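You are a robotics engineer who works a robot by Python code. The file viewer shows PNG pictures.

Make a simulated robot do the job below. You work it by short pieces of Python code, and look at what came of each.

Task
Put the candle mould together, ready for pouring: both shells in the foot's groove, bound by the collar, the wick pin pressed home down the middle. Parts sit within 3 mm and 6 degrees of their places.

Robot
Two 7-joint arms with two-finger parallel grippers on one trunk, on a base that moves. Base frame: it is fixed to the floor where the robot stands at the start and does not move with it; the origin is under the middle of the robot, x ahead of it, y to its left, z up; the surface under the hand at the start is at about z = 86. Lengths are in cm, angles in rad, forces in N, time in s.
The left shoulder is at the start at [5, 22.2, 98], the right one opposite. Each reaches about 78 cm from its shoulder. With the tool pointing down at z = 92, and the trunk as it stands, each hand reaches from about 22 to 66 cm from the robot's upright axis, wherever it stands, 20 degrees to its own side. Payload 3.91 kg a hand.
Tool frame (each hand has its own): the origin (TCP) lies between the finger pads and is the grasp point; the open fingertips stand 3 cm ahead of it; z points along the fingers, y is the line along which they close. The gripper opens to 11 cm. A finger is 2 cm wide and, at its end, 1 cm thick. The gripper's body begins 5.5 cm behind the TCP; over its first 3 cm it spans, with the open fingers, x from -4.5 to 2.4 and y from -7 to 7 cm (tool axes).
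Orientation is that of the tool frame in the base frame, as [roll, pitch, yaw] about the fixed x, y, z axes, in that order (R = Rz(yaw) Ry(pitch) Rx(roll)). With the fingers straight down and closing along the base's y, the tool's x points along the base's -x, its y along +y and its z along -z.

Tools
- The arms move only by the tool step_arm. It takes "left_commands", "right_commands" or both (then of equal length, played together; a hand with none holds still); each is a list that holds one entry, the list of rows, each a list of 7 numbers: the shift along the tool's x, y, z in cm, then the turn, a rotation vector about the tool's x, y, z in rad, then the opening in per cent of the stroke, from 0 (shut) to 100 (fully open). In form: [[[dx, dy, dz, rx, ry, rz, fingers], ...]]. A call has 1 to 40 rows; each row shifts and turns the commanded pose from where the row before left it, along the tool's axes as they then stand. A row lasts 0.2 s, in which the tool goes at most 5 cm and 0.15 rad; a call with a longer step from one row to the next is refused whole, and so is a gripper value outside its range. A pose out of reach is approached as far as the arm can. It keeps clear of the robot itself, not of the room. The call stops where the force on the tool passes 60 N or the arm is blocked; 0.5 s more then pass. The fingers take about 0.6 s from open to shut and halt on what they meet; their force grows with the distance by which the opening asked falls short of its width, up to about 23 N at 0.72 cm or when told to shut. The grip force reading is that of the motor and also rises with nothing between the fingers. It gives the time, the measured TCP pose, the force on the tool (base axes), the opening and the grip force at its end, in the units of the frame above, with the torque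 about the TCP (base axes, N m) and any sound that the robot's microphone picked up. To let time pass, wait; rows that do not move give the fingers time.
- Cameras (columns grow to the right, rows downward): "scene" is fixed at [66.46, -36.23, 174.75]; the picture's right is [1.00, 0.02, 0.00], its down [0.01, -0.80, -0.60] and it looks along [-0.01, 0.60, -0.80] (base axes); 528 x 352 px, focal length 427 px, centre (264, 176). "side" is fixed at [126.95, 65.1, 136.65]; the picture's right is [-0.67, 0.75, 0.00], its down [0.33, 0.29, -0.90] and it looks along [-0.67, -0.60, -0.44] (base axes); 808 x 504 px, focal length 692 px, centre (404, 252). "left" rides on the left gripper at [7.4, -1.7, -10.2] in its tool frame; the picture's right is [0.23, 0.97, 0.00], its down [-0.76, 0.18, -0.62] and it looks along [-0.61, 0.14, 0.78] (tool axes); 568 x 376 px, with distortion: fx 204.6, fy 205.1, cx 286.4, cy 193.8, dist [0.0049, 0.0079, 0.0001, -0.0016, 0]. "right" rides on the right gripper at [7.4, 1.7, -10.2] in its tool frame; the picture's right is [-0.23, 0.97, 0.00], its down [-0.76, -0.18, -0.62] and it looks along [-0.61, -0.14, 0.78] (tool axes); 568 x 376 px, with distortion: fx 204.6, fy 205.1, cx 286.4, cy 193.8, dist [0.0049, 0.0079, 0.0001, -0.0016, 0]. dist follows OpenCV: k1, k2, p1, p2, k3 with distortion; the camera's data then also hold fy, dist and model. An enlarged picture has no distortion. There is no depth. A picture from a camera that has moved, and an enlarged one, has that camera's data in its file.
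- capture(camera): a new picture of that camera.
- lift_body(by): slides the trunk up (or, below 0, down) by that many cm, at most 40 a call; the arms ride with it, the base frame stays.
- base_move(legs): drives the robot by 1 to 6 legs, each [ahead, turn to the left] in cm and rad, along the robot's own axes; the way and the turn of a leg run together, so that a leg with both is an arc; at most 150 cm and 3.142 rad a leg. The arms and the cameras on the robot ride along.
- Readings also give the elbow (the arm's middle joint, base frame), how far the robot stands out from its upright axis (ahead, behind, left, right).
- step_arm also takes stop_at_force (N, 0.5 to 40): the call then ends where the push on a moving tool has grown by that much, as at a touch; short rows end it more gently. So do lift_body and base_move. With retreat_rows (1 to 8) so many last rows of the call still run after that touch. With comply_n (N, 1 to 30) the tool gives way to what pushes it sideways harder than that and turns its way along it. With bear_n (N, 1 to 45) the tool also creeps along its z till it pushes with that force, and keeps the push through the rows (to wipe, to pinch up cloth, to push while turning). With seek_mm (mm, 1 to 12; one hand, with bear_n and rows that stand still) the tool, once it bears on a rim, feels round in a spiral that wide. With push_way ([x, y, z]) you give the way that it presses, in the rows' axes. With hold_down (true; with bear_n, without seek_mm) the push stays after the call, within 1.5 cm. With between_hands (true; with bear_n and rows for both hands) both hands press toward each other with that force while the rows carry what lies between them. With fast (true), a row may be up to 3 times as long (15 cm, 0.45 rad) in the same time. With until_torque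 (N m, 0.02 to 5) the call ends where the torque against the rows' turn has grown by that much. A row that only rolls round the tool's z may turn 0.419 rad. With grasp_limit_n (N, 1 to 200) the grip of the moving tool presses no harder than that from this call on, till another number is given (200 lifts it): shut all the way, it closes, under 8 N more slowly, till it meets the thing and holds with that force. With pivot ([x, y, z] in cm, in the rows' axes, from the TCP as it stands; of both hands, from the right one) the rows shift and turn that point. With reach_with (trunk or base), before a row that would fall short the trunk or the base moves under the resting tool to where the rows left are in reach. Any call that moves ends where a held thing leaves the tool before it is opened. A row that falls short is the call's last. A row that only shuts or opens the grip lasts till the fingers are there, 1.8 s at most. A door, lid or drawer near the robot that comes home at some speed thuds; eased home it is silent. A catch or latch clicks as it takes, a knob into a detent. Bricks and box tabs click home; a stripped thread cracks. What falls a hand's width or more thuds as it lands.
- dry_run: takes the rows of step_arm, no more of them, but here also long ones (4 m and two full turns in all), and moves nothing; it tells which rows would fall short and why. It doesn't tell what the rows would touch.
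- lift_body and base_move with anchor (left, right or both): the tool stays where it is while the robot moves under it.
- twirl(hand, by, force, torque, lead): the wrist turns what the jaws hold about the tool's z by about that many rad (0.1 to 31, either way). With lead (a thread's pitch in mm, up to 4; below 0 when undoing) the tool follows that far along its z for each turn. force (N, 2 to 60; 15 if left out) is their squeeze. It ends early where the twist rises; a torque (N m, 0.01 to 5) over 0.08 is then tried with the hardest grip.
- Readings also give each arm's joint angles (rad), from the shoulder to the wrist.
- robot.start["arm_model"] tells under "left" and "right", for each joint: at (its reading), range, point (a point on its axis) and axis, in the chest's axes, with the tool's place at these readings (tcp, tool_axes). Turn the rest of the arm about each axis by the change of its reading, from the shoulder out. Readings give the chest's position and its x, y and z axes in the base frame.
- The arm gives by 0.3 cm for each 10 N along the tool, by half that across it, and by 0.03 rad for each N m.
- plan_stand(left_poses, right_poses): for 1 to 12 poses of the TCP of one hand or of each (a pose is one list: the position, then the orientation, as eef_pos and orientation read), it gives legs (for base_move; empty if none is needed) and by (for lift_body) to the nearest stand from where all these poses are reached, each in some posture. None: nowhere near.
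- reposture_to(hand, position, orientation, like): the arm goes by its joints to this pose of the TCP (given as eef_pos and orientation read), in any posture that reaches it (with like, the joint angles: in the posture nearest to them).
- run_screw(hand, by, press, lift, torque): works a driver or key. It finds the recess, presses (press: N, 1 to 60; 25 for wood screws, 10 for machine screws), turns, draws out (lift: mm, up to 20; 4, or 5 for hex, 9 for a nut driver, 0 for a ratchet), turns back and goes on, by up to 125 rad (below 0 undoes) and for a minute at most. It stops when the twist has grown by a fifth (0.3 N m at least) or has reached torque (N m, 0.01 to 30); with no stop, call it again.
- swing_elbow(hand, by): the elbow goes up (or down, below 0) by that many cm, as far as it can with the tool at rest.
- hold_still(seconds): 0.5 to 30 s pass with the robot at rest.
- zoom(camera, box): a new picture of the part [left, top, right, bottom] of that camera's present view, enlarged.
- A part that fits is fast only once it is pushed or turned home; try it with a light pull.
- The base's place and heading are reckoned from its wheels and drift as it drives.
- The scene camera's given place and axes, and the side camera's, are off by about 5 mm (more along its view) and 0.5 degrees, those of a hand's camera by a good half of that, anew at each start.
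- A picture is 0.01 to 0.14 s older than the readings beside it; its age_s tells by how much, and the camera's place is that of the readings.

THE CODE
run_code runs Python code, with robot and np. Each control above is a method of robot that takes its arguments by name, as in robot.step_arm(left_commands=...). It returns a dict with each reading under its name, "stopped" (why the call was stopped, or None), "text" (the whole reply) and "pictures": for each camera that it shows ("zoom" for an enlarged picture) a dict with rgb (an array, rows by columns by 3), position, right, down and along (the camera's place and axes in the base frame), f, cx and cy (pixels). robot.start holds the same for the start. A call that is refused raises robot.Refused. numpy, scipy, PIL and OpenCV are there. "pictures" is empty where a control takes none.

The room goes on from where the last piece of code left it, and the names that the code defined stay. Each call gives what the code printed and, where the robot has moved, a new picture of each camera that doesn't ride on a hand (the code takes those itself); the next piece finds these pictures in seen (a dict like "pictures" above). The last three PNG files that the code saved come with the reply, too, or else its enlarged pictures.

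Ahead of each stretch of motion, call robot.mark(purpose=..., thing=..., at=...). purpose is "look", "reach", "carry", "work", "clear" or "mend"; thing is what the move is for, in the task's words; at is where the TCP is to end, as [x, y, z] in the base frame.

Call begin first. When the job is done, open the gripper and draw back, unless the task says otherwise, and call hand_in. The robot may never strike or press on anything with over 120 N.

Request:
begin()

```text
The code runs in /workdir/runs/start0.
clock: 0.0
left_eef_pos: [39.92, 27.03, 112.84]
left_orientation: [3.141, 0.0, -3.139]
left_force: [-0.3, 0.2, 0.2]
left_moment: [0.01, 0.01, 0.0]
left_opening: 11.01
left_finger_force: 0.0
left_joint angles: [2.616, 0.693, -2.04, 1.312, 2.262, -2.011, 0.588]
left_elbow: [17.71, 39.93, 118.47]
right_eef_pos: [40.29, -1.61, 115.47]
right_orientation: [-3.141, 0.0, -3.141]
right_force: [0.1, 0.5, -0.4]
right_moment: [0.02, 0.02, -0.01]
right_opening: 11.01
right_finger_force: 0.1
right_joint angles: [2.466, 0.033, -1.778, 0.867, -0.752, 2.011, -2.213]
right_elbow: [23.84, -21.22, 121.06]
trunk travel left (down, up): [-22.2, 26.1]
robot x, y, heading: [0.23, 0.27, -0.003]
stands out: [45.1, 29.3, 47.0, 29.3]
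chest position: [-0.03, 0.02, 98.04]
chest axes: [[1.0, 0.0, 0.0], [0.0, 1.0, 0.0], [0.0, 0.0, 1.0]]
at 0 s; pictures: scene, side
```

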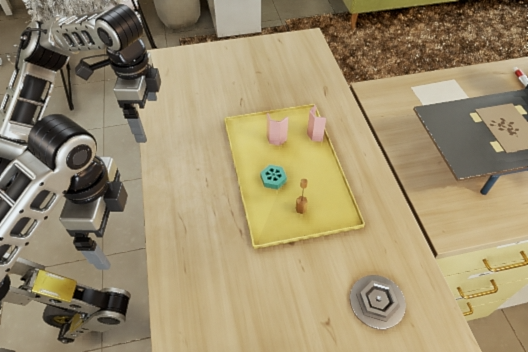

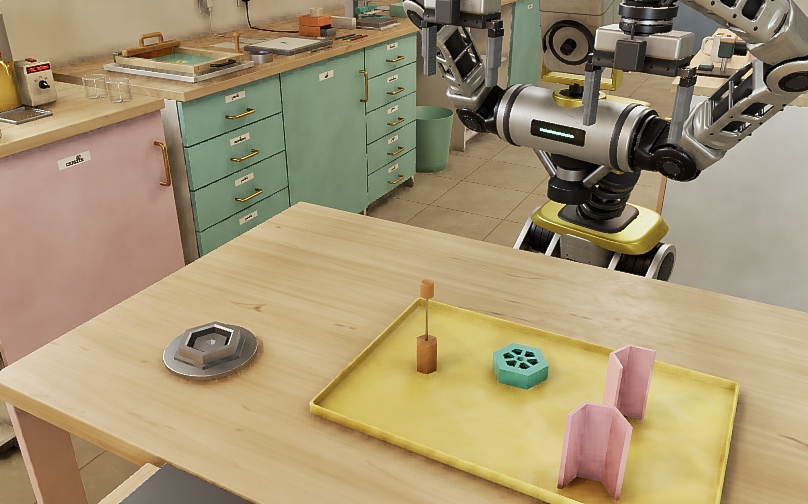

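```python
from PIL import Image
import numpy as np
print(robot.start.keys())
for k,v in robot.start['pictures'].items():
    print(k,{a:(b if a!='rgb' else b.shape) for a,b in v.items()})
Z={}
def zoom(name,cam,box):
    r=robot.zoom(camera=cam,box=box)
    p=r['pictures']['zoom']
    Z[name]=p
    Image.fromarray(p['rgb']).save(name+'.png')
    print(name,{a:(b if a!='rgb' else b.shape) for a,b in p.items()})
    return p
zoom('side_foot','side',[150,300,270,400])
zoom('side_shells','side',[530,334,700,504])
zoom('side_collar','side',[400,270,560,400])
```

```text
dict_keys(['stopped', 'text', 'clock', 'left_eef_pos', 'left_orientation', 'left_force', 'left_moment', 'left_opening', 'left_finger_force', 'left_joint angles', 'left_elbow', 'right_eef_pos', 'right_orientation', 'right_force', 'right_moment', 'right_opening', 'right_finger_force', 'right_joint angles', 'right_elbow', 'trunk travel left (down, up)', 'robot x, y, heading', 'stands out', 'chest position', 'chest axes', 'pictures', 'arm_model'])
scene {'position': array([ 66.46, -36.23, 174.75]), 'right': array([0.9999, 0.017 , 0.    ]), 'down': array([ 0.0136, -0.7986, -0.6018]), 'along': array([-0.0102,  0.6017, -0.7987]), 'f': 427.4, 'cx': 264.0, 'cy': 176.0, 'age_s': 0.026, 'rgb': (352, 528, 3)}
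right {'position': array([3.2890e+01, 1.2000e-01, 1.2575e+02]), 'right': array([2.275e-01, 9.738e-01, 6.000e-04]), 'down': array([ 0.7614, -0.1783,  0.6233]), 'along': array([ 0.6071, -0.1414, -0.7819]), 'f': 204.6, 'cx': 286.4, 'cy': 193.8, 'fy': 205.1, 'dist': array([ 0.0049,  0.0079,  0.0001, -0.0016,  0.    ]), 'model': 'radial', 'age_s': 0.042, 'rgb': (376, 568, 3)}
left {'position': array([ 32.61,  25.33, 123.06]), 'right': array([-0.2294,  0.9733, -0.0013]), 'down': array([0.76  , 0.1799, 0.6246]), 'along': array([ 0.6081,  0.1423, -0.781 ]), 'f': 204.6, 'cx': 286.4, 'cy': 193.8, 'fy': 205.1, 'dist': array([ 0.0049,  0.0079,  0.0001, -0.0016,  0.    ]), 'model': 'radial', 'age_s': 0.033, 'rgb': (376, 568, 3)}
side {'position': array([126.95,  65.1 , 136.65]), 'right': array([-0.6664,  0.7456,  0.    ]), 'down': array([ 0.3261,  0.2915, -0.8993]), 'along': array([-0.6705, -0.5993, -0.4374]), 'f': 692.4, 'cx': 404.0, 'cy': 252.0, 'age_s': 0.021, 'rgb': (504, 808, 3)}
side_foot {'position': array([126.95,  65.1 , 136.65]), 'right': array([-0.6664,  0.7456,  0.    ]), 'down': array([ 0.3261,  0.2915, -0.8993]), 'along': array([-0.6705, -0.5993, -0.4374]), 'f': 3489.5, 'cx': 1381.8, 'cy': -241.9, 'age_s': 0.021, 'rgb': (504, 808, 3)}
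side_shells {'position': array([126.95,  65.1 , 136.65]), 'right': array([-0.6664,  0.7456,  0.    ]), 'down': array([ 0.3261,  0.2915, -0.8993]), 'along': array([-0.6705, -0.5993, -0.4374]), 'f': 2052.7, 'cx': -221.6, 'cy': -243.1, 'age_s': 0.021, 'rgb': (504, 808, 3)}
side_collar {'position': array([126.95,  65.1 , 136.65]), 'right': array([-0.6664,  0.7456,  0.    ]), 'down': array([ 0.3261,  0.2915, -0.8993]), 'along': array([-0.6705, -0.5993, -0.4374]), 'f': 2684.2, 'cx': 109.4, 'cy': -69.8, 'age_s': 0.021, 'rgb': (504, 808, 3)}
at 0 s; pictures: side_foot.png, side_shells.png, side_collar.png
```

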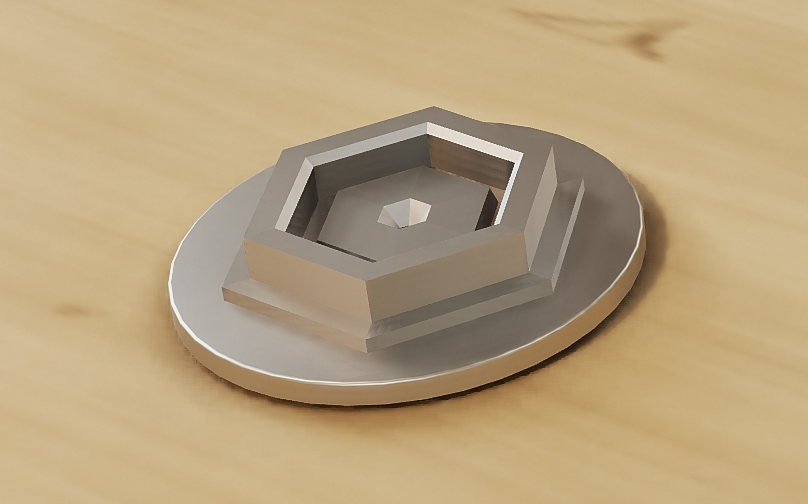

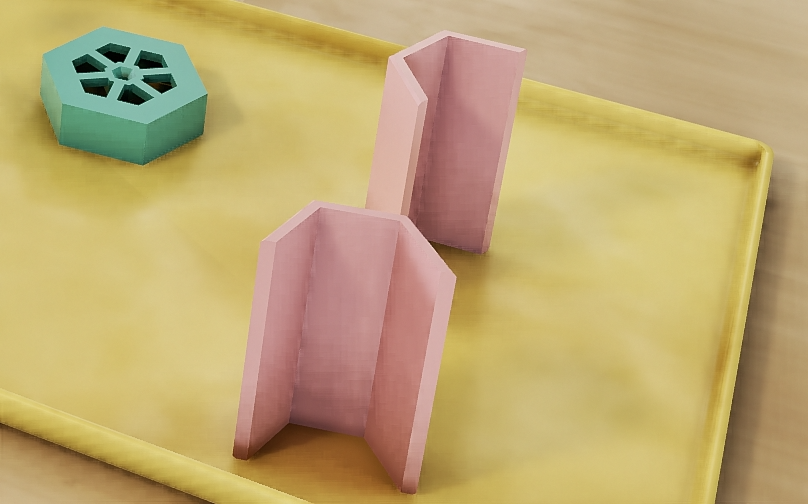

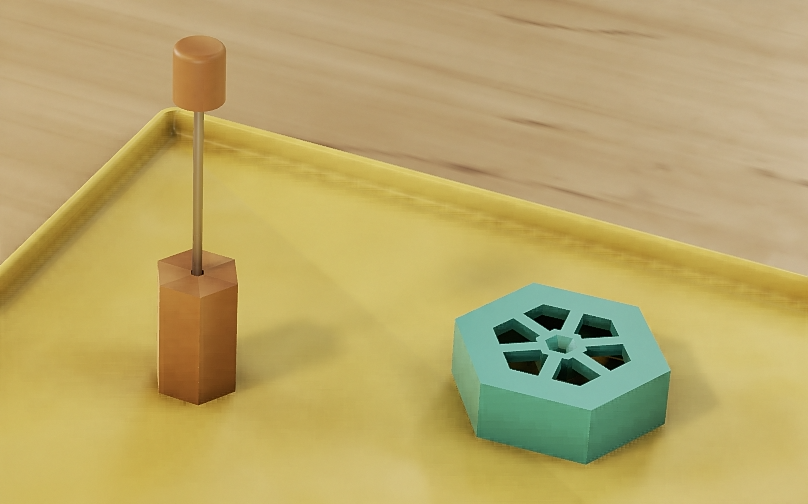

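```python
zoom('sc_foot','scene',[335,272,425,332])
zoom('sc_shells','scene',[252,96,342,156])
zoom('sc_collar','scene',[243,159,333,219])
```

```text
sc_foot {'position': array([ 66.46, -36.23, 174.75]), 'right': array([0.9999, 0.017 , 0.    ]), 'down': array([ 0.0136, -0.7986, -0.6018]), 'along': array([-0.0102,  0.6017, -0.7987]), 'f': 2507.7, 'cx': -416.5, 'cy': -563.2, 'age_s': 0.026, 'rgb': (352, 528, 3)}
sc_shells {'position': array([ 66.46, -36.23, 174.75]), 'right': array([0.9999, 0.017 , 0.    ]), 'down': array([ 0.0136, -0.7986, -0.6018]), 'along': array([-0.0102,  0.6017, -0.7987]), 'f': 2507.7, 'cx': 70.4, 'cy': 469.3, 'age_s': 0.026, 'rgb': (352, 528, 3)}
sc_collar {'position': array([ 66.46, -36.23, 174.75]), 'right': array([0.9999, 0.017 , 0.    ]), 'down': array([ 0.0136, -0.7986, -0.6018]), 'along': array([-0.0102,  0.6017, -0.7987]), 'f': 2507.7, 'cx': 123.2, 'cy': 99.7, 'age_s': 0.026, 'rgb': (352, 528, 3)}
at 0 s; pictures: sc_foot.png, sc_shells.png, sc_collar.png
```

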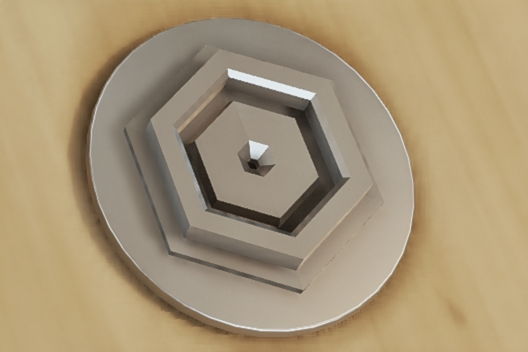

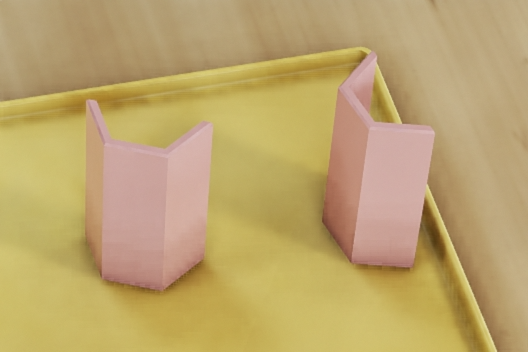

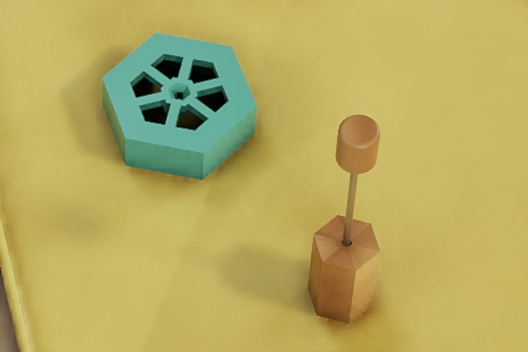

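```python
import cv2
def ray(p,u,v):
    fy=p.get('fy',p['f'])
    if 'dist' in p and p['dist'] is not None:
        K=np.array([[p['f'],0,p['cx']],[0,fy,p['cy']],[0,0,1]])
        x,y=cv2.undistortPoints(np.array([[[u,v]]],float),K,np.array(p['dist']))[0,0]
    else:
        x=(u-p['cx'])/p['f']; y=(v-p['cy'])/fy
    d=x*p['right']+y*p['down']+p['along']
    return np.array(p['position']),d/np.linalg.norm(d)
def proj(p,X):
    X=np.atleast_2d(X)-p['position']
    z=X@p['along']; x=X@p['right']/z; y=X@p['down']/z
    if 'dist' in p and p['dist'] is not None:
        k1,k2,p1,p2,k3=p['dist']; r2=x*x+y*y; f=1+k1*r2+k2*r2*r2+k3*r2**3
        x,y=x*f+2*p1*x*y+p2*(r2+2*x*x), y*f+p1*(r2+2*y*y)+2*p2*x*y
    return np.stack([p['cx']+p['f']*x,p['cy']+p.get('fy',p['f'])*y],1)
def tri(*obs):
    A=np.zeros((3,3));b=np.zeros(3);R=[]
    for p,u,v in obs:
        o,d=ray(p,u,v);M=np.eye(3)-np.outer(d,d);A+=M;b+=M@o;R.append((o,M))
    X=np.linalg.solve(A,b)
    return X,[float(np.linalg.norm(M@(X-o))) for o,M in R]
def onz(p,u,v,z):
    o,d=ray(p,u,v);return o+d*(z-o[2])/d[2]
np.set_printoptions(precision=3,suppress=True,linewidth=150)
print('foot hole',tri((Z['sc_foot'],256,158),(Z['side_foot'],404,213)))
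print('collar centre',tri((Z['sc_collar'],179.5,90),(Z['side_collar'],561,343)))
print('pin top',tri((Z['sc_collar'],359,130),(Z['side_collar'],199,45)))
print('pin in block',tri((Z['sc_collar'],347,243),(Z['side_collar'],197,272)))
print('shell A',tri((Z['sc_shells'],87,100),(Z['side_shells'],526,49)),tri((Z['sc_shells'],213,123),(Z['side_shells'],418,103)))
print('shell B',tri((Z['sc_shells'],435,131),(Z['side_shells'],261,241)),tri((Z['sc_shells'],374,52),(Z['side_shells'],457,277)), tri((Z['sc_shells'],412,267),(Z['side_shells'],233,457)))
for c in ['left','right']:
    Image.fromarray(robot.start['pictures'][c]['rgb']).save(c+'.png')
import json
print(robot.start['arm_model'])
```

```text
foot hole (array([89.119, -2.384, 88.345]), [0.72084586878005, 0.7208458687800636])
collar centre (array([67.305, 29.485, 89.101]), [0.6882237800980223, 0.6882237800980232])
pin top (array([73.873, 20.305, 98.818]), [0.7191036366567992, 0.7191036366567826])
pin in block (array([73.953, 20.41 , 90.998]), [0.7377848917527748, 0.7377848917527869])
shell A (array([65.481, 44.324, 95.96 ]), [0.622770523427296, 0.6227705234273094]) (array([71.013, 42.971, 95.987]), [0.6518902817979858, 0.6518902817979861])
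shell B (array([80.721, 42.623, 95.956]), [0.6509028500411594, 0.6509028500411691]) (array([78.328, 47.744, 95.885]), [0.7170743438880047, 0.7170743438880113]) (array([80.62 , 42.529, 87.092]), [0.6865885564148434, 0.6865885564148404])
{'left': {'at': [2.61572, 0.69237, -2.04099, 1.31284, 2.26107, -2.0101, 0.58783], 'range': [[-1.15192, 2.96706], [-0.40143, 2.56563], [-2.56563, 2.56563], [0.03491, 2.51327], [-2.86234, 2.86234], [-2.00713, 2.00713], [-3.00197, 3.00197]], 'point': [[5.0, 15.78, 0.0], [5.0, 22.22, 0.0], [8.45, 27.92, 5.94], [17.85, 39.85, 20.34], [25.2, 36.82, 25.42], [39.96, 27.02, 33.75], [39.97, 27.01, 28.25]], 'axis': [[0.0, -1.0, 0.0], [-0.8649, 0.0, 0.502], [-0.3864, -0.6384, -0.6657], [0.6258, 0.3488, -0.6977], [-0.7537, 0.5006, -0.4257], [-0.5533, -0.833, 0.0001], [-0.0004, 0.0004, 1.0]], 'slides': [False, False, False, False, False, False, False], 'tcp': [39.97, 27.01, 14.75], 'tool_axes': [[-1.0, -0.0014, -0.0004], [-0.0014, 1.0, -0.0004], [0.0004, -0.0004, -1.0]]}, 'right': {'at': [2.46545, 0.03316, -1.77779, 0.86725, -0.75171, 2.00992, -2.21325], 'range': [[-1.15192, 2.96706], [-0.40143, 2.56563], [-2.56563, 2.56563], [0.03491, 2.51327], [-2.86234, 2.86234], [-2.00713, 2.00713], [-3.00197, 3.00197]], 'point': [[5.0, -15.78, 0.0], [5.0, -22.22, 0.0], [10.58, -22.52, 6.96], [23.97, -21.26, 22.99], [29.69, -15.9, 28.24], [40.31, -1.71, 36.57], [40.32, -1.71, 31.07]], 'axis': [[0.0, -1.0, 0.0], [0.78, 0.0, -0.6257], [0.6254, -0.0332, 0.7796], [-0.7591, 0.2054, 0.6177], [0.5423, 0.7244, 0.4255], [-0.8004, 0.5994, -0.0004], [0.0006, 0.0001, -1.0]], 'slides': [False, False, False, False, False, False, False], 'tcp': [40.32, -1.71, 17.57], 'tool_axes': [[-1.0, 0.0004, -0.0006], [0.0004, 1.0, 0.0001], [0.0006, 0.0001, -1.0]]}}
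at 0 s; pictures: left.png, right.png
```

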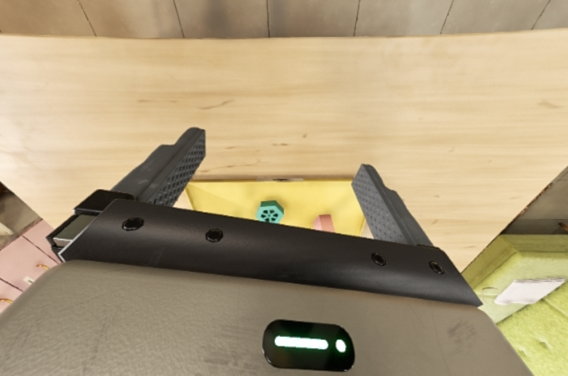

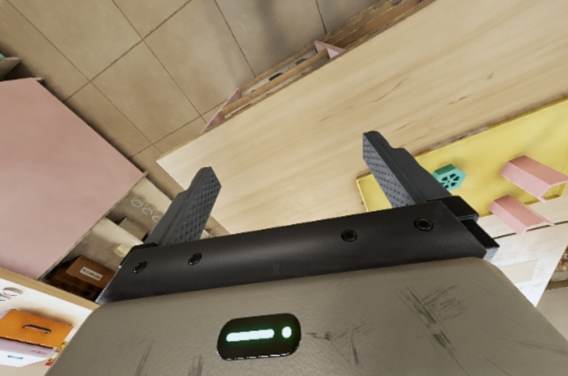

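```python
P0=robot.start['pictures']
sc,sd=P0['scene'],P0['side']
for uv in [(141,150),(151,350),(147,50),(321,28),(476,350)]:
    print('sc',uv,onz(sc,*uv,86))
for uv in [(300,202),(807,310),(0,372),(150,455)]:
    print('sd',uv,onz(sd,*uv,86))
for uv in [(0,34),(284,38),(567,28)]:
    print('L',uv,onz(P0['left'],*uv,86))
for uv in [(157,161),(420,0)]:
    print('R',uv,onz(P0['right'],*uv,86))
pi=np.pi
for hand in ['left_poses','right_poses']:
    try:
        r=robot.plan_stand(**{hand:[[89,-2.4,96,pi,0,pi],[89,-2.4,112,pi,0,pi],[68,42,95,pi,0,pi],[78,45,95,pi,0,pi],[67,29.5,89,pi,0,pi],[74,20,110,pi,0,pi]]})
        print(hand,r)
    except Exception as e: print(e)
zoom('sd_robot','side',[400,0,808,300]);
zoom('sc_robot','scene',[0,0,264,176]);
zoom('sc_robot2','scene',[0,176,264,352]);
```

```text
sc (141, 150) [31.665 38.929 86.   ]
sc (151, 350) [ 43.584 -13.094  86.   ]
sc (147, 50) [25.329 82.689 86.   ]
sc (321, 28) [84.267 96.15  86.   ]
sc (476, 350) [108.238 -11.994  86.   ]
sd (300, 202) [ 46.179 -34.49   86.   ]
sd (807, 310) [25.098 51.179 86.   ]
sd (0, 372) [107.727 -18.895  86.   ]
sd (150, 455) [103.077   8.215  86.   ]
L (0, 34) [ 43.091 -12.817  86.   ]
L (284, 38) [33.681 25.208 86.   ]
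L (567, 28) [24.451 62.837 86.   ]
R (157, 161) [ 48.358 -32.572  86.   ]
R (420, 0) [34.236 19.153 86.   ]
left_poses {'stopped': None, 'text': 'legs: None\nby: None', 'legs': None, 'by': None, 'pictures': {}}
right_poses {'stopped': None, 'text': 'legs: None\nby: None', 'legs': None, 'by': None, 'pictures': {}}
sd_robot {'position': array([126.95,  65.1 , 136.65]), 'right': array([-0.666,  0.746,  0.   ]), 'down': array([ 0.326,  0.291, -0.899]), 'along': array([-0.67 , -0.599, -0.437]), 'f': 1163.2, 'cx': 129.3, 'cy': 423.4, 'age_s': 0.021, 'rgb': (504, 808, 3)}
sc_robot {'position': array([ 66.46, -36.23, 174.75]), 'right': array([1.   , 0.017, 0.   ]), 'down': array([ 0.014, -0.799, -0.602]), 'along': array([-0.01 ,  0.602, -0.799]), 'f': 854.9, 'cx': 528.0, 'cy': 352.0, 'age_s': 0.026, 'rgb': (352, 528, 3)}
sc_robot2 {'position': array([ 66.46, -36.23, 174.75]), 'right': array([1.   , 0.017, 0.   ]), 'down': array([ 0.014, -0.799, -0.602]), 'along': array([-0.01 ,  0.602, -0.799]), 'f': 854.9, 'cx': 528.0, 'cy': 0.0, 'age_s': 0.026, 'rgb': (352, 528, 3)}
at 0 s; pictures: scene, side, sd_robot.png, sc_robot.png, sc_robot2.png
```

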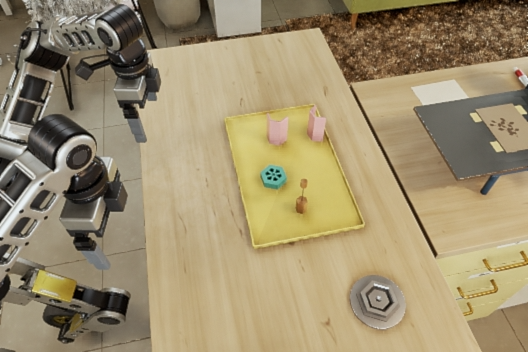

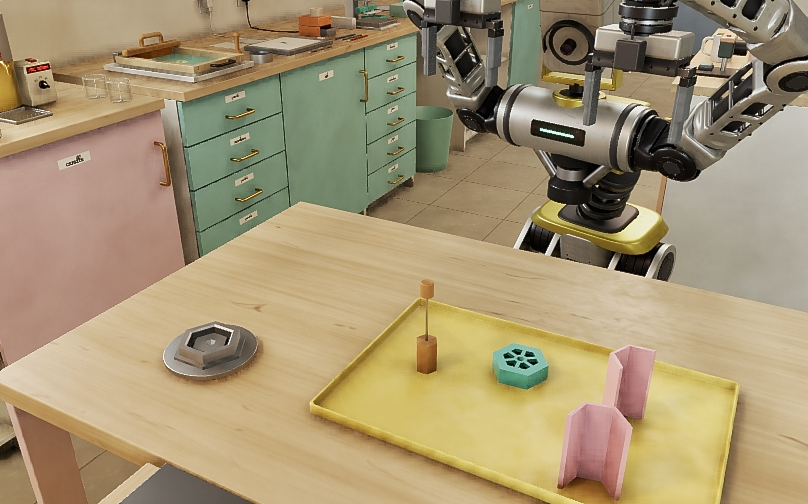

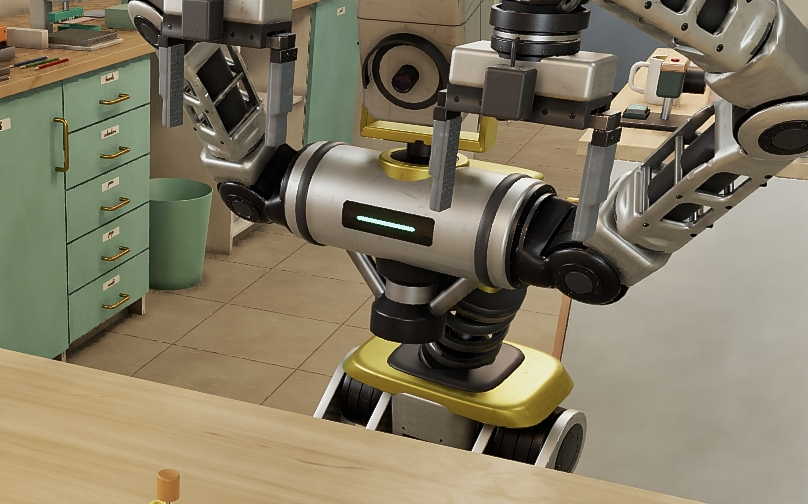

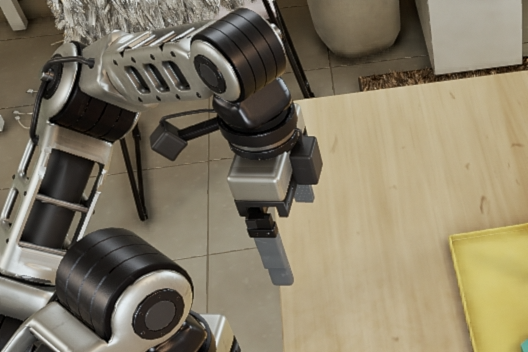

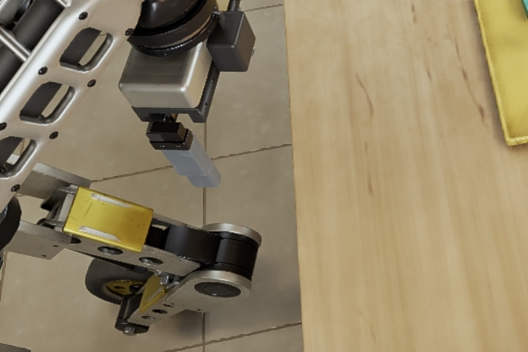

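```python
def ps(l=None,r=None):
    kw={}
    if l: kw['left_poses']=l
    if r: kw['right_poses']=r
    try:
        o=robot.plan_stand(**kw)
    except Exception as e:
        return str(e)
    if o['legs'] is None: return None
    x,y,h=BASE
    for a,t in o['legs']:
        if abs(t)<1e-6: x+=a*np.cos(h);y+=a*np.sin(h)
        else:
            x+=a/t*(np.sin(h+t)-np.sin(h)); y+=-a/t*(np.cos(h+t)-np.cos(h))
        h+=t
    return o['legs'],o['by'],np.array([x,y,h]),'edge dist',round(38.8-(x*.971+y*.239),1)
BASE=robot.start['robot x, y, heading']
F=[89,-2.4,96,pi,0,pi];F2=[89,-2.4,110,pi,0,pi];A=[68,42,95,pi,0,pi];B=[78,45,95,pi,0,pi];C=[67,29.5,90,pi,0,pi];Pn=[74,20,98,pi,0,pi]
for n,q in dict(F=[F],FF=[F,F2],A=[A],B=[B],C=[C],P=[Pn],FA=[F,A],FB=[F,B],FC=[F,C],FP=[F,Pn]).items():
    print(n,'L',ps(l=q)); print(n,'R',ps(r=q))
print(ps(l=[A,B],r=[F]))
zoom('r_under','right',[170,0,430,170]);
zoom('sd_under','side',[0,330,270,504]);
```

```text
F L ([[0.0, -0.675], [96.05, 0.0], [0.0, 0.675]], 0.0, array([ 75.037, -59.976,  -0.003]), 'edge dist', np.float64(-19.7))
F R ([[0.0, -0.983], [27.04, 0.0], [0.0, 2.553]], 10.0, array([ 15.157, -22.277,   1.567]), 'edge dist', np.float64(29.4))
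FF L ([[0.0, -0.675], [96.05, 0.0], [0.0, 0.675]], 10.0, array([ 75.037, -59.976,  -0.003]), 'edge dist', np.float64(-19.7))
FF R ([[0.0, -0.983], [27.04, 0.0], [0.0, 2.553]], 20.0, array([ 15.157, -22.277,   1.567]), 'edge dist', np.float64(29.4))
A L ([[0.0, 0.785], [10.61, 0.0], [0.0, -1.309]], 10.0, array([ 7.758,  7.747, -0.527]), 'edge dist', np.float64(29.4))
A R ([[0.0, -1.571], [-45.0, 0.0], [0.0, 2.618]], 10.0, array([ 0.374, 45.27 ,  1.044]), 'edge dist', np.float64(27.6))
B L None
B R ([[0.0, 0.75], [76.95, 0.0], [76.95, 0.0], [0.0, -1.274]], 10.0, array([113.151, 104.836,  -0.527]), 'edge dist', np.float64(-96.1))
C L ([[7.5, 0.0], [0.0, -0.524]], 0.0, array([ 7.73 ,  0.248, -0.527]), 'edge dist', np.float64(31.2))
C R ([[0.0, 0.785], [10.61, 0.0], [0.0, 0.262]], 10.0, array([7.758, 7.747, 1.044]), 'edge dist', np.float64(29.4))
P L ([[0.0, 0.785], [10.61, 0.0], [0.0, -1.833]], 10.0, array([ 7.758,  7.747, -1.051]), 'edge dist', np.float64(29.4))
P R ([[0.0, 0.785], [10.61, 0.0], [0.0, 0.785]], 10.0, array([7.758, 7.747, 1.567]), 'edge dist', np.float64(29.4))
FA L None
FA R None
FB L None
FB R None
FC L ([[0.0, -0.983], [27.04, 0.0], [0.0, -0.065]], 10.0, array([ 15.157, -22.277,  -1.051]), 'edge dist', np.float64(29.4))
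FC R ([[0.0, -0.983], [27.04, 0.0], [0.0, 2.553]], 10.0, array([ 15.157, -22.277,   1.567]), 'edge dist', np.float64(29.4))
FP L ([[0.0, -0.983], [27.04, 0.0], [0.0, -0.065]], 20.0, array([ 15.157, -22.277,  -1.051]), 'edge dist', np.float64(29.4))
FP R ([[0.0, -0.983], [27.04, 0.0], [0.0, 2.553]], 20.0, array([ 15.157, -22.277,   1.567]), 'edge dist', np.float64(29.4))
None
r_under {'position': array([ 32.89,   0.12, 125.75]), 'right': array([0.228, 0.974, 0.001]), 'down': array([ 0.761, -0.178,  0.623]), 'along': array([ 0.607, -0.141, -0.782]), 'f': 448.1, 'cx': 253.7, 'cy': 421.3, 'age_s': 0.042, 'rgb': (377, 568, 3)}
sd_under {'position': array([126.95,  65.1 , 136.65]), 'right': array([-0.666,  0.746,  0.   ]), 'down': array([ 0.326,  0.291, -0.899]), 'along': array([-0.67 , -0.599, -0.437]), 'f': 2005.5, 'cx': 1170.2, 'cy': -225.9, 'age_s': 0.021, 'rgb': (504, 808, 3)}
at 0 s; pictures: scene, side, r_under.png, sd_under.png
```

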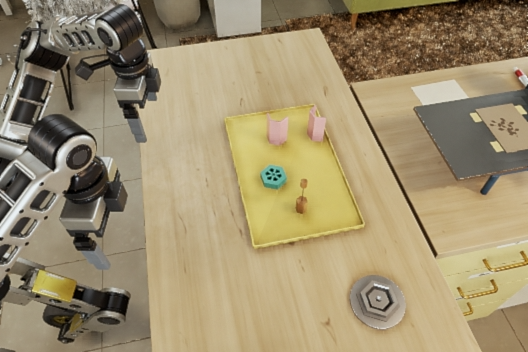

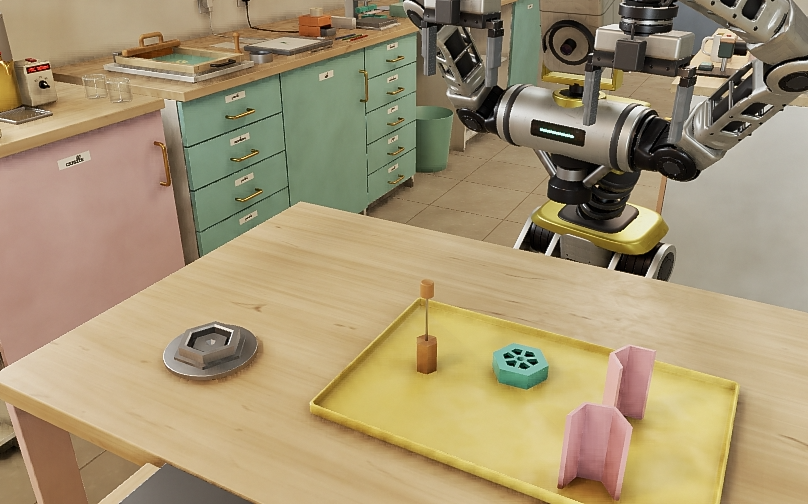

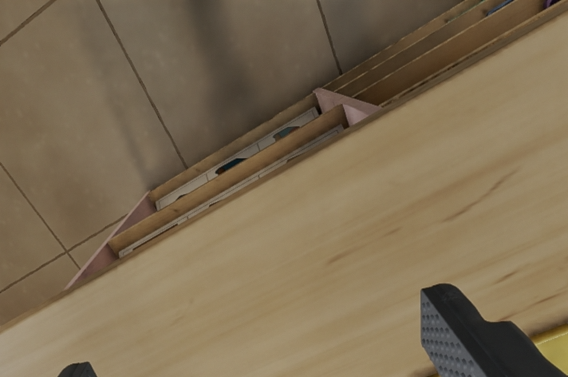

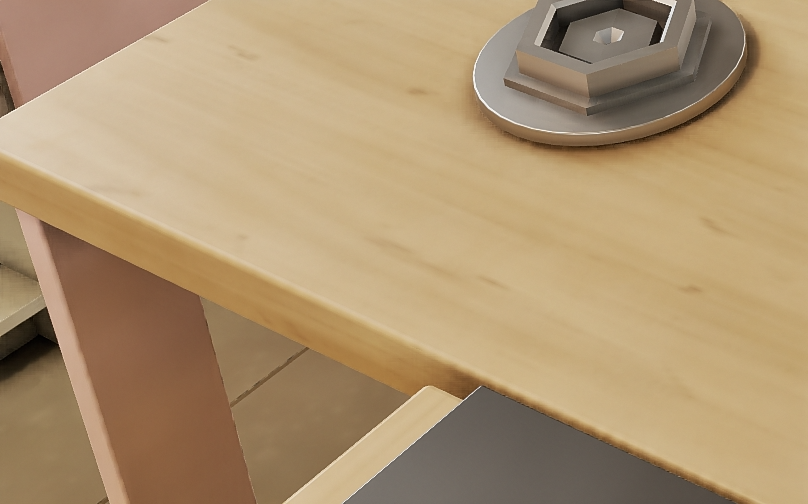

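```python
n_=np.array([.971,.239,0]);t_=np.array([-.239,.971,0])
for uv in [(316,90),(148,193)]:
    X=onz(Z['r_under'],*uv,0);print(X,X@n_,X@t_)
for uv in [(0,335),(283,163),(567,5)]:
    X=onz(Z['r_under'],*uv,86);print('edge',X,X@n_,X@t_)
for uv in [(125,290),(228,262),(262,240),(130,335)]:
    for z in [0,10,20,30,40,50]:
        print(uv,onz(Z['sc_robot2'],*uv,z))
zoom('sc_leg','scene',[0,240,168,352]);
zoom('r_parts','right',[425,140,567,235]);
zoom('l_parts','left',[240,170,350,243]);
```

```text
[40.56  12.852  0.   ] 42.455227700999394 2.785224268509145
[ 51.818 -31.931   0.   ] 42.683983731023666 -43.38933345358898
edge [ 47.501 -28.886  86.   ] 39.21999076401194 -39.40071031803253
edge [39.267  0.993 86.   ] 38.36572026262334 -8.421005236617681
edge [34.608 20.72  86.   ] 38.556343715913854 11.84825555343608
(125, 290) [-16.649  20.017  -0.   ]
(125, 290) [-11.893  16.798  10.   ]
(125, 290) [-7.137 13.579 20.   ]
(125, 290) [-2.381 10.361 30.   ]
(125, 290) [ 2.375  7.142 40.   ]
(125, 290) [ 7.13   3.923 50.   ]
(228, 262) [ 3.019 26.158  0.   ]
(228, 262) [ 6.649 22.587 10.   ]
(228, 262) [10.28  19.017 20.   ]
(228, 262) [13.91  15.447 30.   ]
(228, 262) [17.541 11.877 40.   ]
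(228, 262) [21.171  8.307 50.   ]
(262, 240) [ 9.122 30.99   0.   ]
(262, 240) [12.403 27.143 10.   ]
(262, 240) [15.684 23.296 20.   ]
(262, 240) [18.965 19.45  30.   ]
(262, 240) [22.247 15.603 40.   ]
(262, 240) [25.528 11.756 50.   ]
(130, 335) [-12.995  11.21    0.   ]
(130, 335) [-8.449  8.496 10.   ]
(130, 335) [-3.902  5.781 20.   ]
(130, 335) [ 0.645  3.066 30.   ]
(130, 335) [ 5.192  0.351 40.   ]
(130, 335) [ 9.739 -2.363 50.   ]
sc_leg {'position': array([ 66.46, -36.23, 174.75]), 'right': array([1.   , 0.017, 0.   ]), 'down': array([ 0.014, -0.799, -0.602]), 'along': array([-0.01 ,  0.602, -0.799]), 'f': 1343.4, 'cx': 829.7, 'cy': -201.1, 'age_s': 0.026, 'rgb': (352, 528, 3)}
r_parts {'position': array([ 32.89,   0.12, 125.75]), 'right': array([0.228, 0.974, 0.001]), 'down': array([ 0.761, -0.178,  0.623]), 'along': array([ 0.607, -0.141, -0.782]), 'f': 814.7, 'cx': -535.4, 'cy': 213.1, 'age_s': 0.042, 'rgb': (377, 568, 3)}
l_parts {'position': array([ 32.61,  25.33, 123.06]), 'right': array([-0.229,  0.973, -0.001]), 'down': array([0.76 , 0.18 , 0.625]), 'along': array([ 0.608,  0.142, -0.781]), 'f': 1056.7, 'cx': 239.1, 'cy': 122.7, 'age_s': 0.033, 'rgb': (377, 568, 3)}
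at 0 s; pictures: sc_leg.png, r_parts.png, l_parts.png
```

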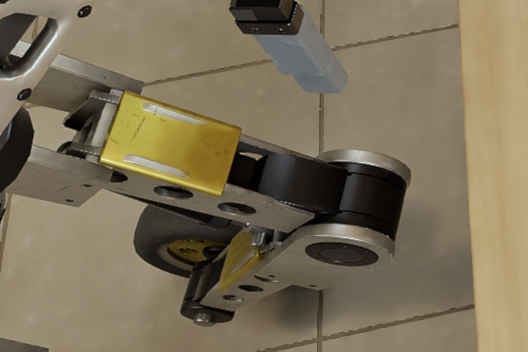

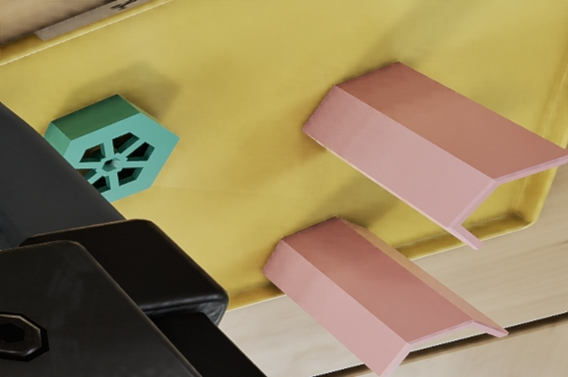

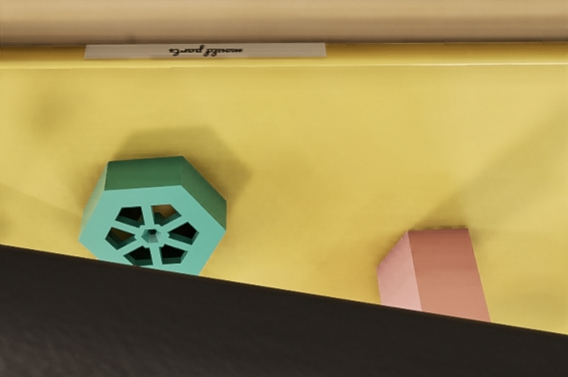

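```python
zoom('sd_fR','side',[400,0,535,84]);
zoom('sd_fL','side',[565,55,715,149]);
zoom('sc_fR','scene',[45,205,150,275]);
zoom('sc_fL','scene',[85,80,190,150]);
im=np.concatenate([Z['sc_fR']['rgb'],Z['sc_fL']['rgb']],1);Image.fromarray(im).save('a.png')
Image.fromarray(Z['sd_fR']['rgb']).save('b.png');Image.fromarray(Z['sd_fL']['rgb']).save('c.png')
```

```text
sd_fR {'position': array([126.95,  65.1 , 136.65]), 'right': array([-0.666,  0.746,  0.   ]), 'down': array([ 0.326,  0.291, -0.899]), 'along': array([-0.67 , -0.599, -0.437]), 'f': 4143.9, 'cx': 23.9, 'cy': 1508.3, 'age_s': 0.021, 'rgb': (504, 808, 3)}
sd_fL {'position': array([126.95,  65.1 , 136.65]), 'right': array([-0.666,  0.746,  0.   ]), 'down': array([ 0.326,  0.291, -0.899]), 'along': array([-0.67 , -0.599, -0.437]), 'f': 3712.3, 'cx': -861.4, 'cy': 1056.3, 'age_s': 0.021, 'rgb': (504, 808, 3)}
sc_fR {'position': array([ 66.46, -36.23, 174.75]), 'right': array([1.   , 0.017, 0.   ]), 'down': array([ 0.014, -0.799, -0.602]), 'along': array([-0.01 ,  0.602, -0.799]), 'f': 2149.4, 'cx': 1101.3, 'cy': -145.8, 'age_s': 0.026, 'rgb': (352, 528, 3)}
sc_fL {'position': array([ 66.46, -36.23, 174.75]), 'right': array([1.   , 0.017, 0.   ]), 'down': array([ 0.014, -0.799, -0.602]), 'along': array([-0.01 ,  0.602, -0.799]), 'f': 2149.4, 'cx': 900.1, 'cy': 482.7, 'age_s': 0.026, 'rgb': (352, 528, 3)}
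at 0 s; pictures: a.png, b.png, c.png
```

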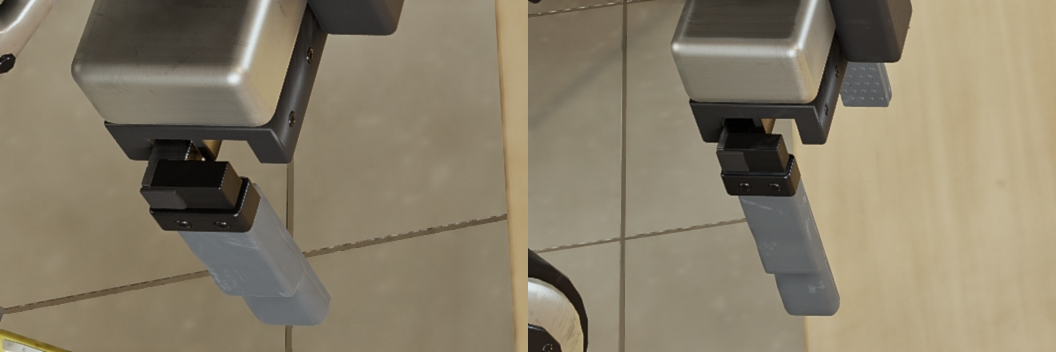

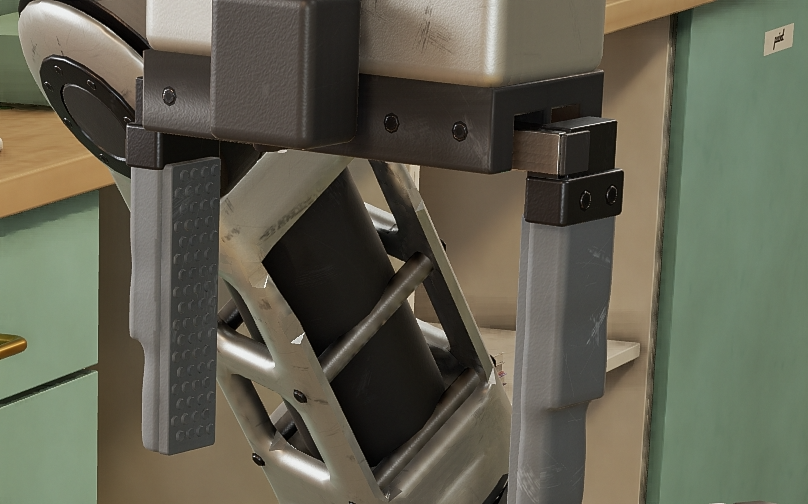

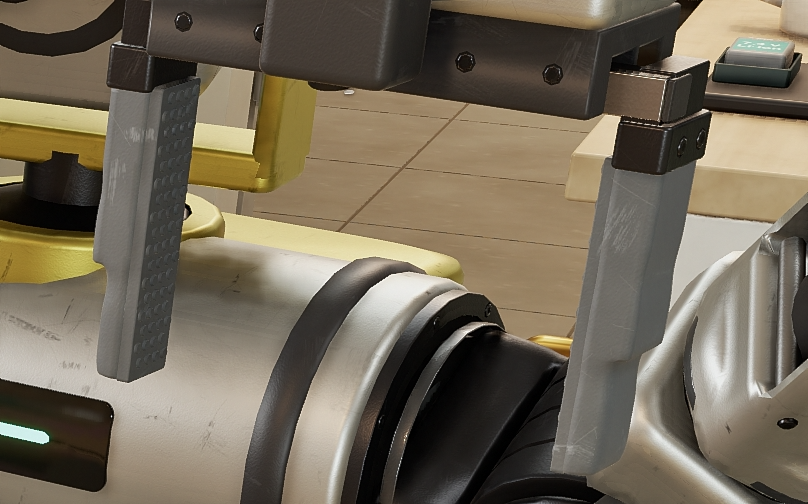

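```python
from scipy.spatial.transform import Rotation as Rot
from scipy.optimize import least_squares
def corr(p,c):
    # c: 3 shift (cam axes), 3 rotvec (cam axes)
    Rm=np.stack([p['right'],p['down'],p['along']],1)
    U,_,Vt=np.linalg.svd(Rm);Rm=U@Vt
    q=dict(p);q['position']=p['position']+Rm@c[:3]
    R2=Rm@Rot.from_rotvec(c[3:]).as_matrix()
    q['right'],q['down'],q['along']=R2.T
    return q
def hexp(cx,cy,z,R,th,k): return np.array([cx+R*np.cos(th+k*pi/3),cy+R*np.sin(th+k*pi/3),z])
camof=lambda n:{'sc':'scene','sd':'side','side':'side','r':'right','l':'left'}[n.split('_')[0]]
par=dict(fx=89.1,fy=-2.4,fth=-0.2,fz=88.9,fRo=4.3,fRc=3.3,fRp=2.4,fzp=88.3,
 cx=67.3,cy=29.5,cth=-0.2,cz=89.1,cR=3.4,tz=87.0,
 ax=68.2,ay=43.6,ath=-0.24,bx=79.5,by=45.2,bth=-1.13,sR=2.85,sz=95.9,px=73.9,py=20.3,pz=98.8,pbz=91)
O=[]
def ob(n,u,v,fn,s=1.0): O.append((n,u,v,fn,s))
for k,(a,b) in enumerate(zip([(373,184),(331,80),(218,48),(149,122),(190,228),(305,260)],[(244,238),(366,280),(524,230),(553,145),(434,106),(282,150)])):
    f=lambda P,k=k:hexp(P['fx'],P['fy'],P['fz'],P['fRo'],P['fth'],k)
    ob('sc_foot',*a,f,2);ob('side_foot',*b,f)
for k,(a,b) in enumerate(zip([(349,178),(316,93),(227,68),(174,127),(203,211),(295,237)],[(276,229),(375,263),(499,224),(523,153),(428,122),(305,157)])):
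    f=lambda P,k=k:hexp(P['fx'],P['fy'],P['fz'],P['fRc'],P['fth'],k)
    ob('sc_foot',*a,f);ob('side_foot',*b,f)
for k,a in enumerate([(319,176),(293,117),(232,101),(195,142),(218,201),(280,218)]):
    ob('sc_foot',*a,lambda P,k=k:hexp(P['fx'],P['fy'],P['fzp'],P['fRp'],P['fth'],k))
for k,a in [(3,(489,187)),(4,(422,166)),(5,(338,190))]:
    ob('side_foot',*a,lambda P,k=k:hexp(P['fx'],P['fy'],P['fzp'],P['fRp'],P['fth'],k))
ct=lambda k:(lambda P:hexp(P['cx'],P['cy'],P['cz'],P['cR'],P['cth'],k))
cb=lambda k:(lambda P:hexp(P['cx'],P['cy'],P['tz'],P['cR'],P['cth'],k))
for k,(a,b) in enumerate(zip([(256,105),(232,46),(156,33),(103,78),(125,138),(204,152)],[(480,384),(591,410),(671,371),(638,307),(535,283),(455,319)])):
    ob('sc_collar',*a,ct(k));ob('side_collar',*b,ct(k))
ob('sc_collar',126,166,cb(4));ob('sc_collar',203,180,cb(5));ob('side_collar',477,436,cb(0));ob('side_collar',586,463,cb(1));ob('side_collar',665,423,cb(2))
ob('l_parts',105,187,ct(4));ob('l_parts',180,183,ct(3));ob('l_parts',227,230,ct(2));ob('l_parts',79,241,ct(5));ob('l_parts',108,161,cb(4));ob('l_parts',183,156,cb(3))
ob('r_parts',180,138,ct(2));ob('r_parts',138,112,ct(3));ob('r_parts',68,141,ct(4));ob('r_parts',117,94,cb(3));ob('r_parts',151,186,ct(1))
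SA=lambda k,z:(lambda P:hexp(P['ax'],P['ay'],P[z],P['sR'],P['ath'],-k))
SB=lambda k,z:(lambda P:hexp(P['bx'],P['by'],P[z],P['sR'],P['bth'],-k))
ob('sc_shells',213,123,SA(0,'sz'));ob('sc_shells',167,156,SA(1,'sz'));ob('sc_shells',104,144,SA(2,'sz'));ob('sc_shells',87,100,SA(3,'sz'));ob('sc_shells',162,290,SA(1,'tz'));ob('sc_shells',103,278,SA(2,'tz'));ob('sc_shells',204,258,SA(0,'tz'))
ob('side_shells',418,103,SA(0,'sz'));ob('side_shells',389,58,SA(1,'sz'));ob('side_shells',445,30,SA(2,'sz'));ob('side_shells',526,49,SA(3,'sz'))
ob('r_parts',303,130,SA(1,'tz'));ob('r_parts',334,85,SA(2,'tz'));ob('r_parts',398,62,SA(3,'tz'));ob('r_parts',493,179,SA(2,'sz'));ob('r_parts',449,228,SA(1,'sz'));ob('r_parts',476,250,SA(0,'sz'))
ob('sc_shells',435,131,SB(0,'sz'));ob('sc_shells',369,127,SB(1,'sz'));ob('sc_shells',339,88,SB(2,'sz'));ob('sc_shells',372,51,SB(3,'sz'));ob('sc_shells',412,267,SB(0,'tz'));ob('sc_shells',351,262,SB(1,'tz'));ob('sc_shells',323,221,SB(2,'tz'))
ob('side_shells',261,241,SB(0,'sz'));ob('side_shells',314,200,SB(1,'sz'));ob('side_shells',407,216,SB(2,'sz'));ob('side_shells',457,277,SB(3,'sz'));ob('side_shells',233,457,SB(0,'tz'));ob('side_shells',416,493,SB(3,'tz'))
ob('r_parts',262,271,SB(0,'tz'));ob('r_parts',281,239,SB(1,'tz'));ob('r_parts',336,216,SB(2,'tz'));ob('r_parts',408,343,SB(1,'sz'));ob('r_parts',474,320,SB(2,'sz'));ob('r_parts',509,333,SB(3,'sz'))
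ob('sc_collar',359,130,lambda P:np.array([P['px'],P['py'],P['pz']]),2);ob('side_collar',199,45,lambda P:np.array([P['px'],P['py'],P['pz']]),2)
ob('sc_collar',347,243,lambda P:np.array([P['px'],P['py'],P['pbz']]),2);ob('side_collar',197,272,lambda P:np.array([P['px'],P['py'],P['pbz']]),2)
for n,u,v,X in [('sd_fR',168,455,(41.29,-7.11,112.47)),('sd_fR',214,443,(39.29,-7.11,112.47)),('sd_fL',129,382,(40.92,21.53,109.84)),('sd_fL',164,366,(38.92,21.53,109.84)),('sd_fL',551,469,(40.92,32.53,109.84)),
  ('sc_fL',315,106,(38.92,32.53,109.84)),('sc_fL',361,106,(40.92,32.53,109.84)),('sc_fL',259,315,(38.92,20.58,109.9)),('sc_fL',308,316,(40.92,20.58,109.9)),('sc_fR',262,324,(39.29,-8.06,112.53)),('sc_fR',322,325,(41.29,-8.06,112.53))]:
    ob(n,u,v,lambda P,X=X:np.array(X),3)
cams=['scene','side','left','right']
sig={'scene':[.5,.5,1,.009,.009,.009],'side':[.5,.5,1,.009,.009,.009],'left':[.3,.3,.5,.005,.005,.005],'right':[.3,.3,.5,.005,.005,.005]}
keys=list(par)
def res(x):
    P=dict(zip(keys,x));C={c:x[len(keys)+6*i:len(keys)+6*i+6] for i,c in enumerate(cams)}
    Q={n:corr(Z[n],C[camof(n)]) for n in set(o[0] for o in O)}
    r=[(proj(Q[n],fn(P))[0]-[u,v])/s for n,u,v,fn,s in O]
    return np.concatenate(r+[C[c]/sig[c] for c in cams])
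s=least_squares(res,np.r_[list(par.values()),np.zeros(24)],loss='soft_l1',x_scale='jac')
PAR=dict(zip(keys,s.x));CAM={c:s.x[len(keys)+6*i:len(keys)+6*i+6] for i,c in enumerate(cams)}
print({k:round(float(v),3) for k,v in PAR.items()});print(CAM)
r=res(s.x)[:2*len(O)].reshape(-1,2);print(np.sqrt((r**2).mean()))
for o,e in zip(O,r):
    if np.abs(e).max()>1.8: print(o[:3],e)
```

```text
{'fx': 88.888, 'fy': -2.066, 'fth': -0.272, 'fz': 88.431, 'fRo': 3.914, 'fRc': 3.137, 'fRp': 2.182, 'fzp': 87.748, 'cx': 66.635, 'cy': 29.372, 'cth': -0.198, 'cz': 88.431, 'cR': 3.393, 'tz': 86.511, 'ax': 67.359, 'ay': 43.505, 'ath': -0.234, 'bx': 78.591, 'by': 45.088, 'bth': -1.116, 'sR': 2.844, 'sz': 95.355, 'px': 73.377, 'py': 20.334, 'pz': 98.324, 'pbz': 90.416}
{'scene': array([-0.28 , -0.093,  0.757, -0.   , -0.008, -0.005]), 'side': array([ 0.139, -0.077,  0.435, -0.008, -0.006, -0.002]), 'left': array([ 0.084, -0.022,  0.217,  0.002,  0.001,  0.001]), 'right': array([ 0.221,  0.035, -0.248,  0.003, -0.005,  0.001])}
0.7568378030165852
('sc_foot', 174, 127) [-2.534 -0.535]
('side_collar', 535, 283) [-1.85  -0.102]
('l_parts', 105, 187) [-0.656  2.438]
('r_parts', 68, 141) [ 2.035 -0.461]
('r_parts', 303, 130) [-1.816 -1.019]
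('sc_shells', 339, 88) [-0.572 -2.075]
at 0 s; pictures: none, as the robot has not moved
```

```python
def crop(p,box,k,name,pts=None,lines=None,gamma=1.0):
    im=p['rgb'][box[1]:box[3],box[0]:box[2]]
    if gamma!=1: im=(255*(im/255.)**gamma).astype(np.uint8)
    im=cv2.resize(im,None,fx=k,fy=k,interpolation=cv2.INTER_CUBIC).copy()
    T=lambda X:((proj(p,np.array(X))-box[:2]+0.5)*k-0.5)
    if lines is not None:
        for a,b in lines:
            q=(T([a,b])*16).astype(int);cv2.line(im,tuple(map(int,q[0])),tuple(map(int,q[1])),(0,0,255),1,cv2.LINE_AA,4)
    if pts is not None:
        for q in T(pts): cv2.circle(im,(int(q[0]*16),int(q[1]*16)),32,(255,0,0),-1,cv2.LINE_AA,4)
    Image.fromarray(im).save(name+'.png')
crop(Z['side_foot'],[230,90,590,320],3,'a',gamma=0.7)
crop(Z['sc_foot'],[140,40,390,270],4,'b',gamma=0.7)
crop(Z['side_shells'],[220,180,480,500],3,'c')
```

```text
at 0 s; pictures: a.png, b.png, c.png
```

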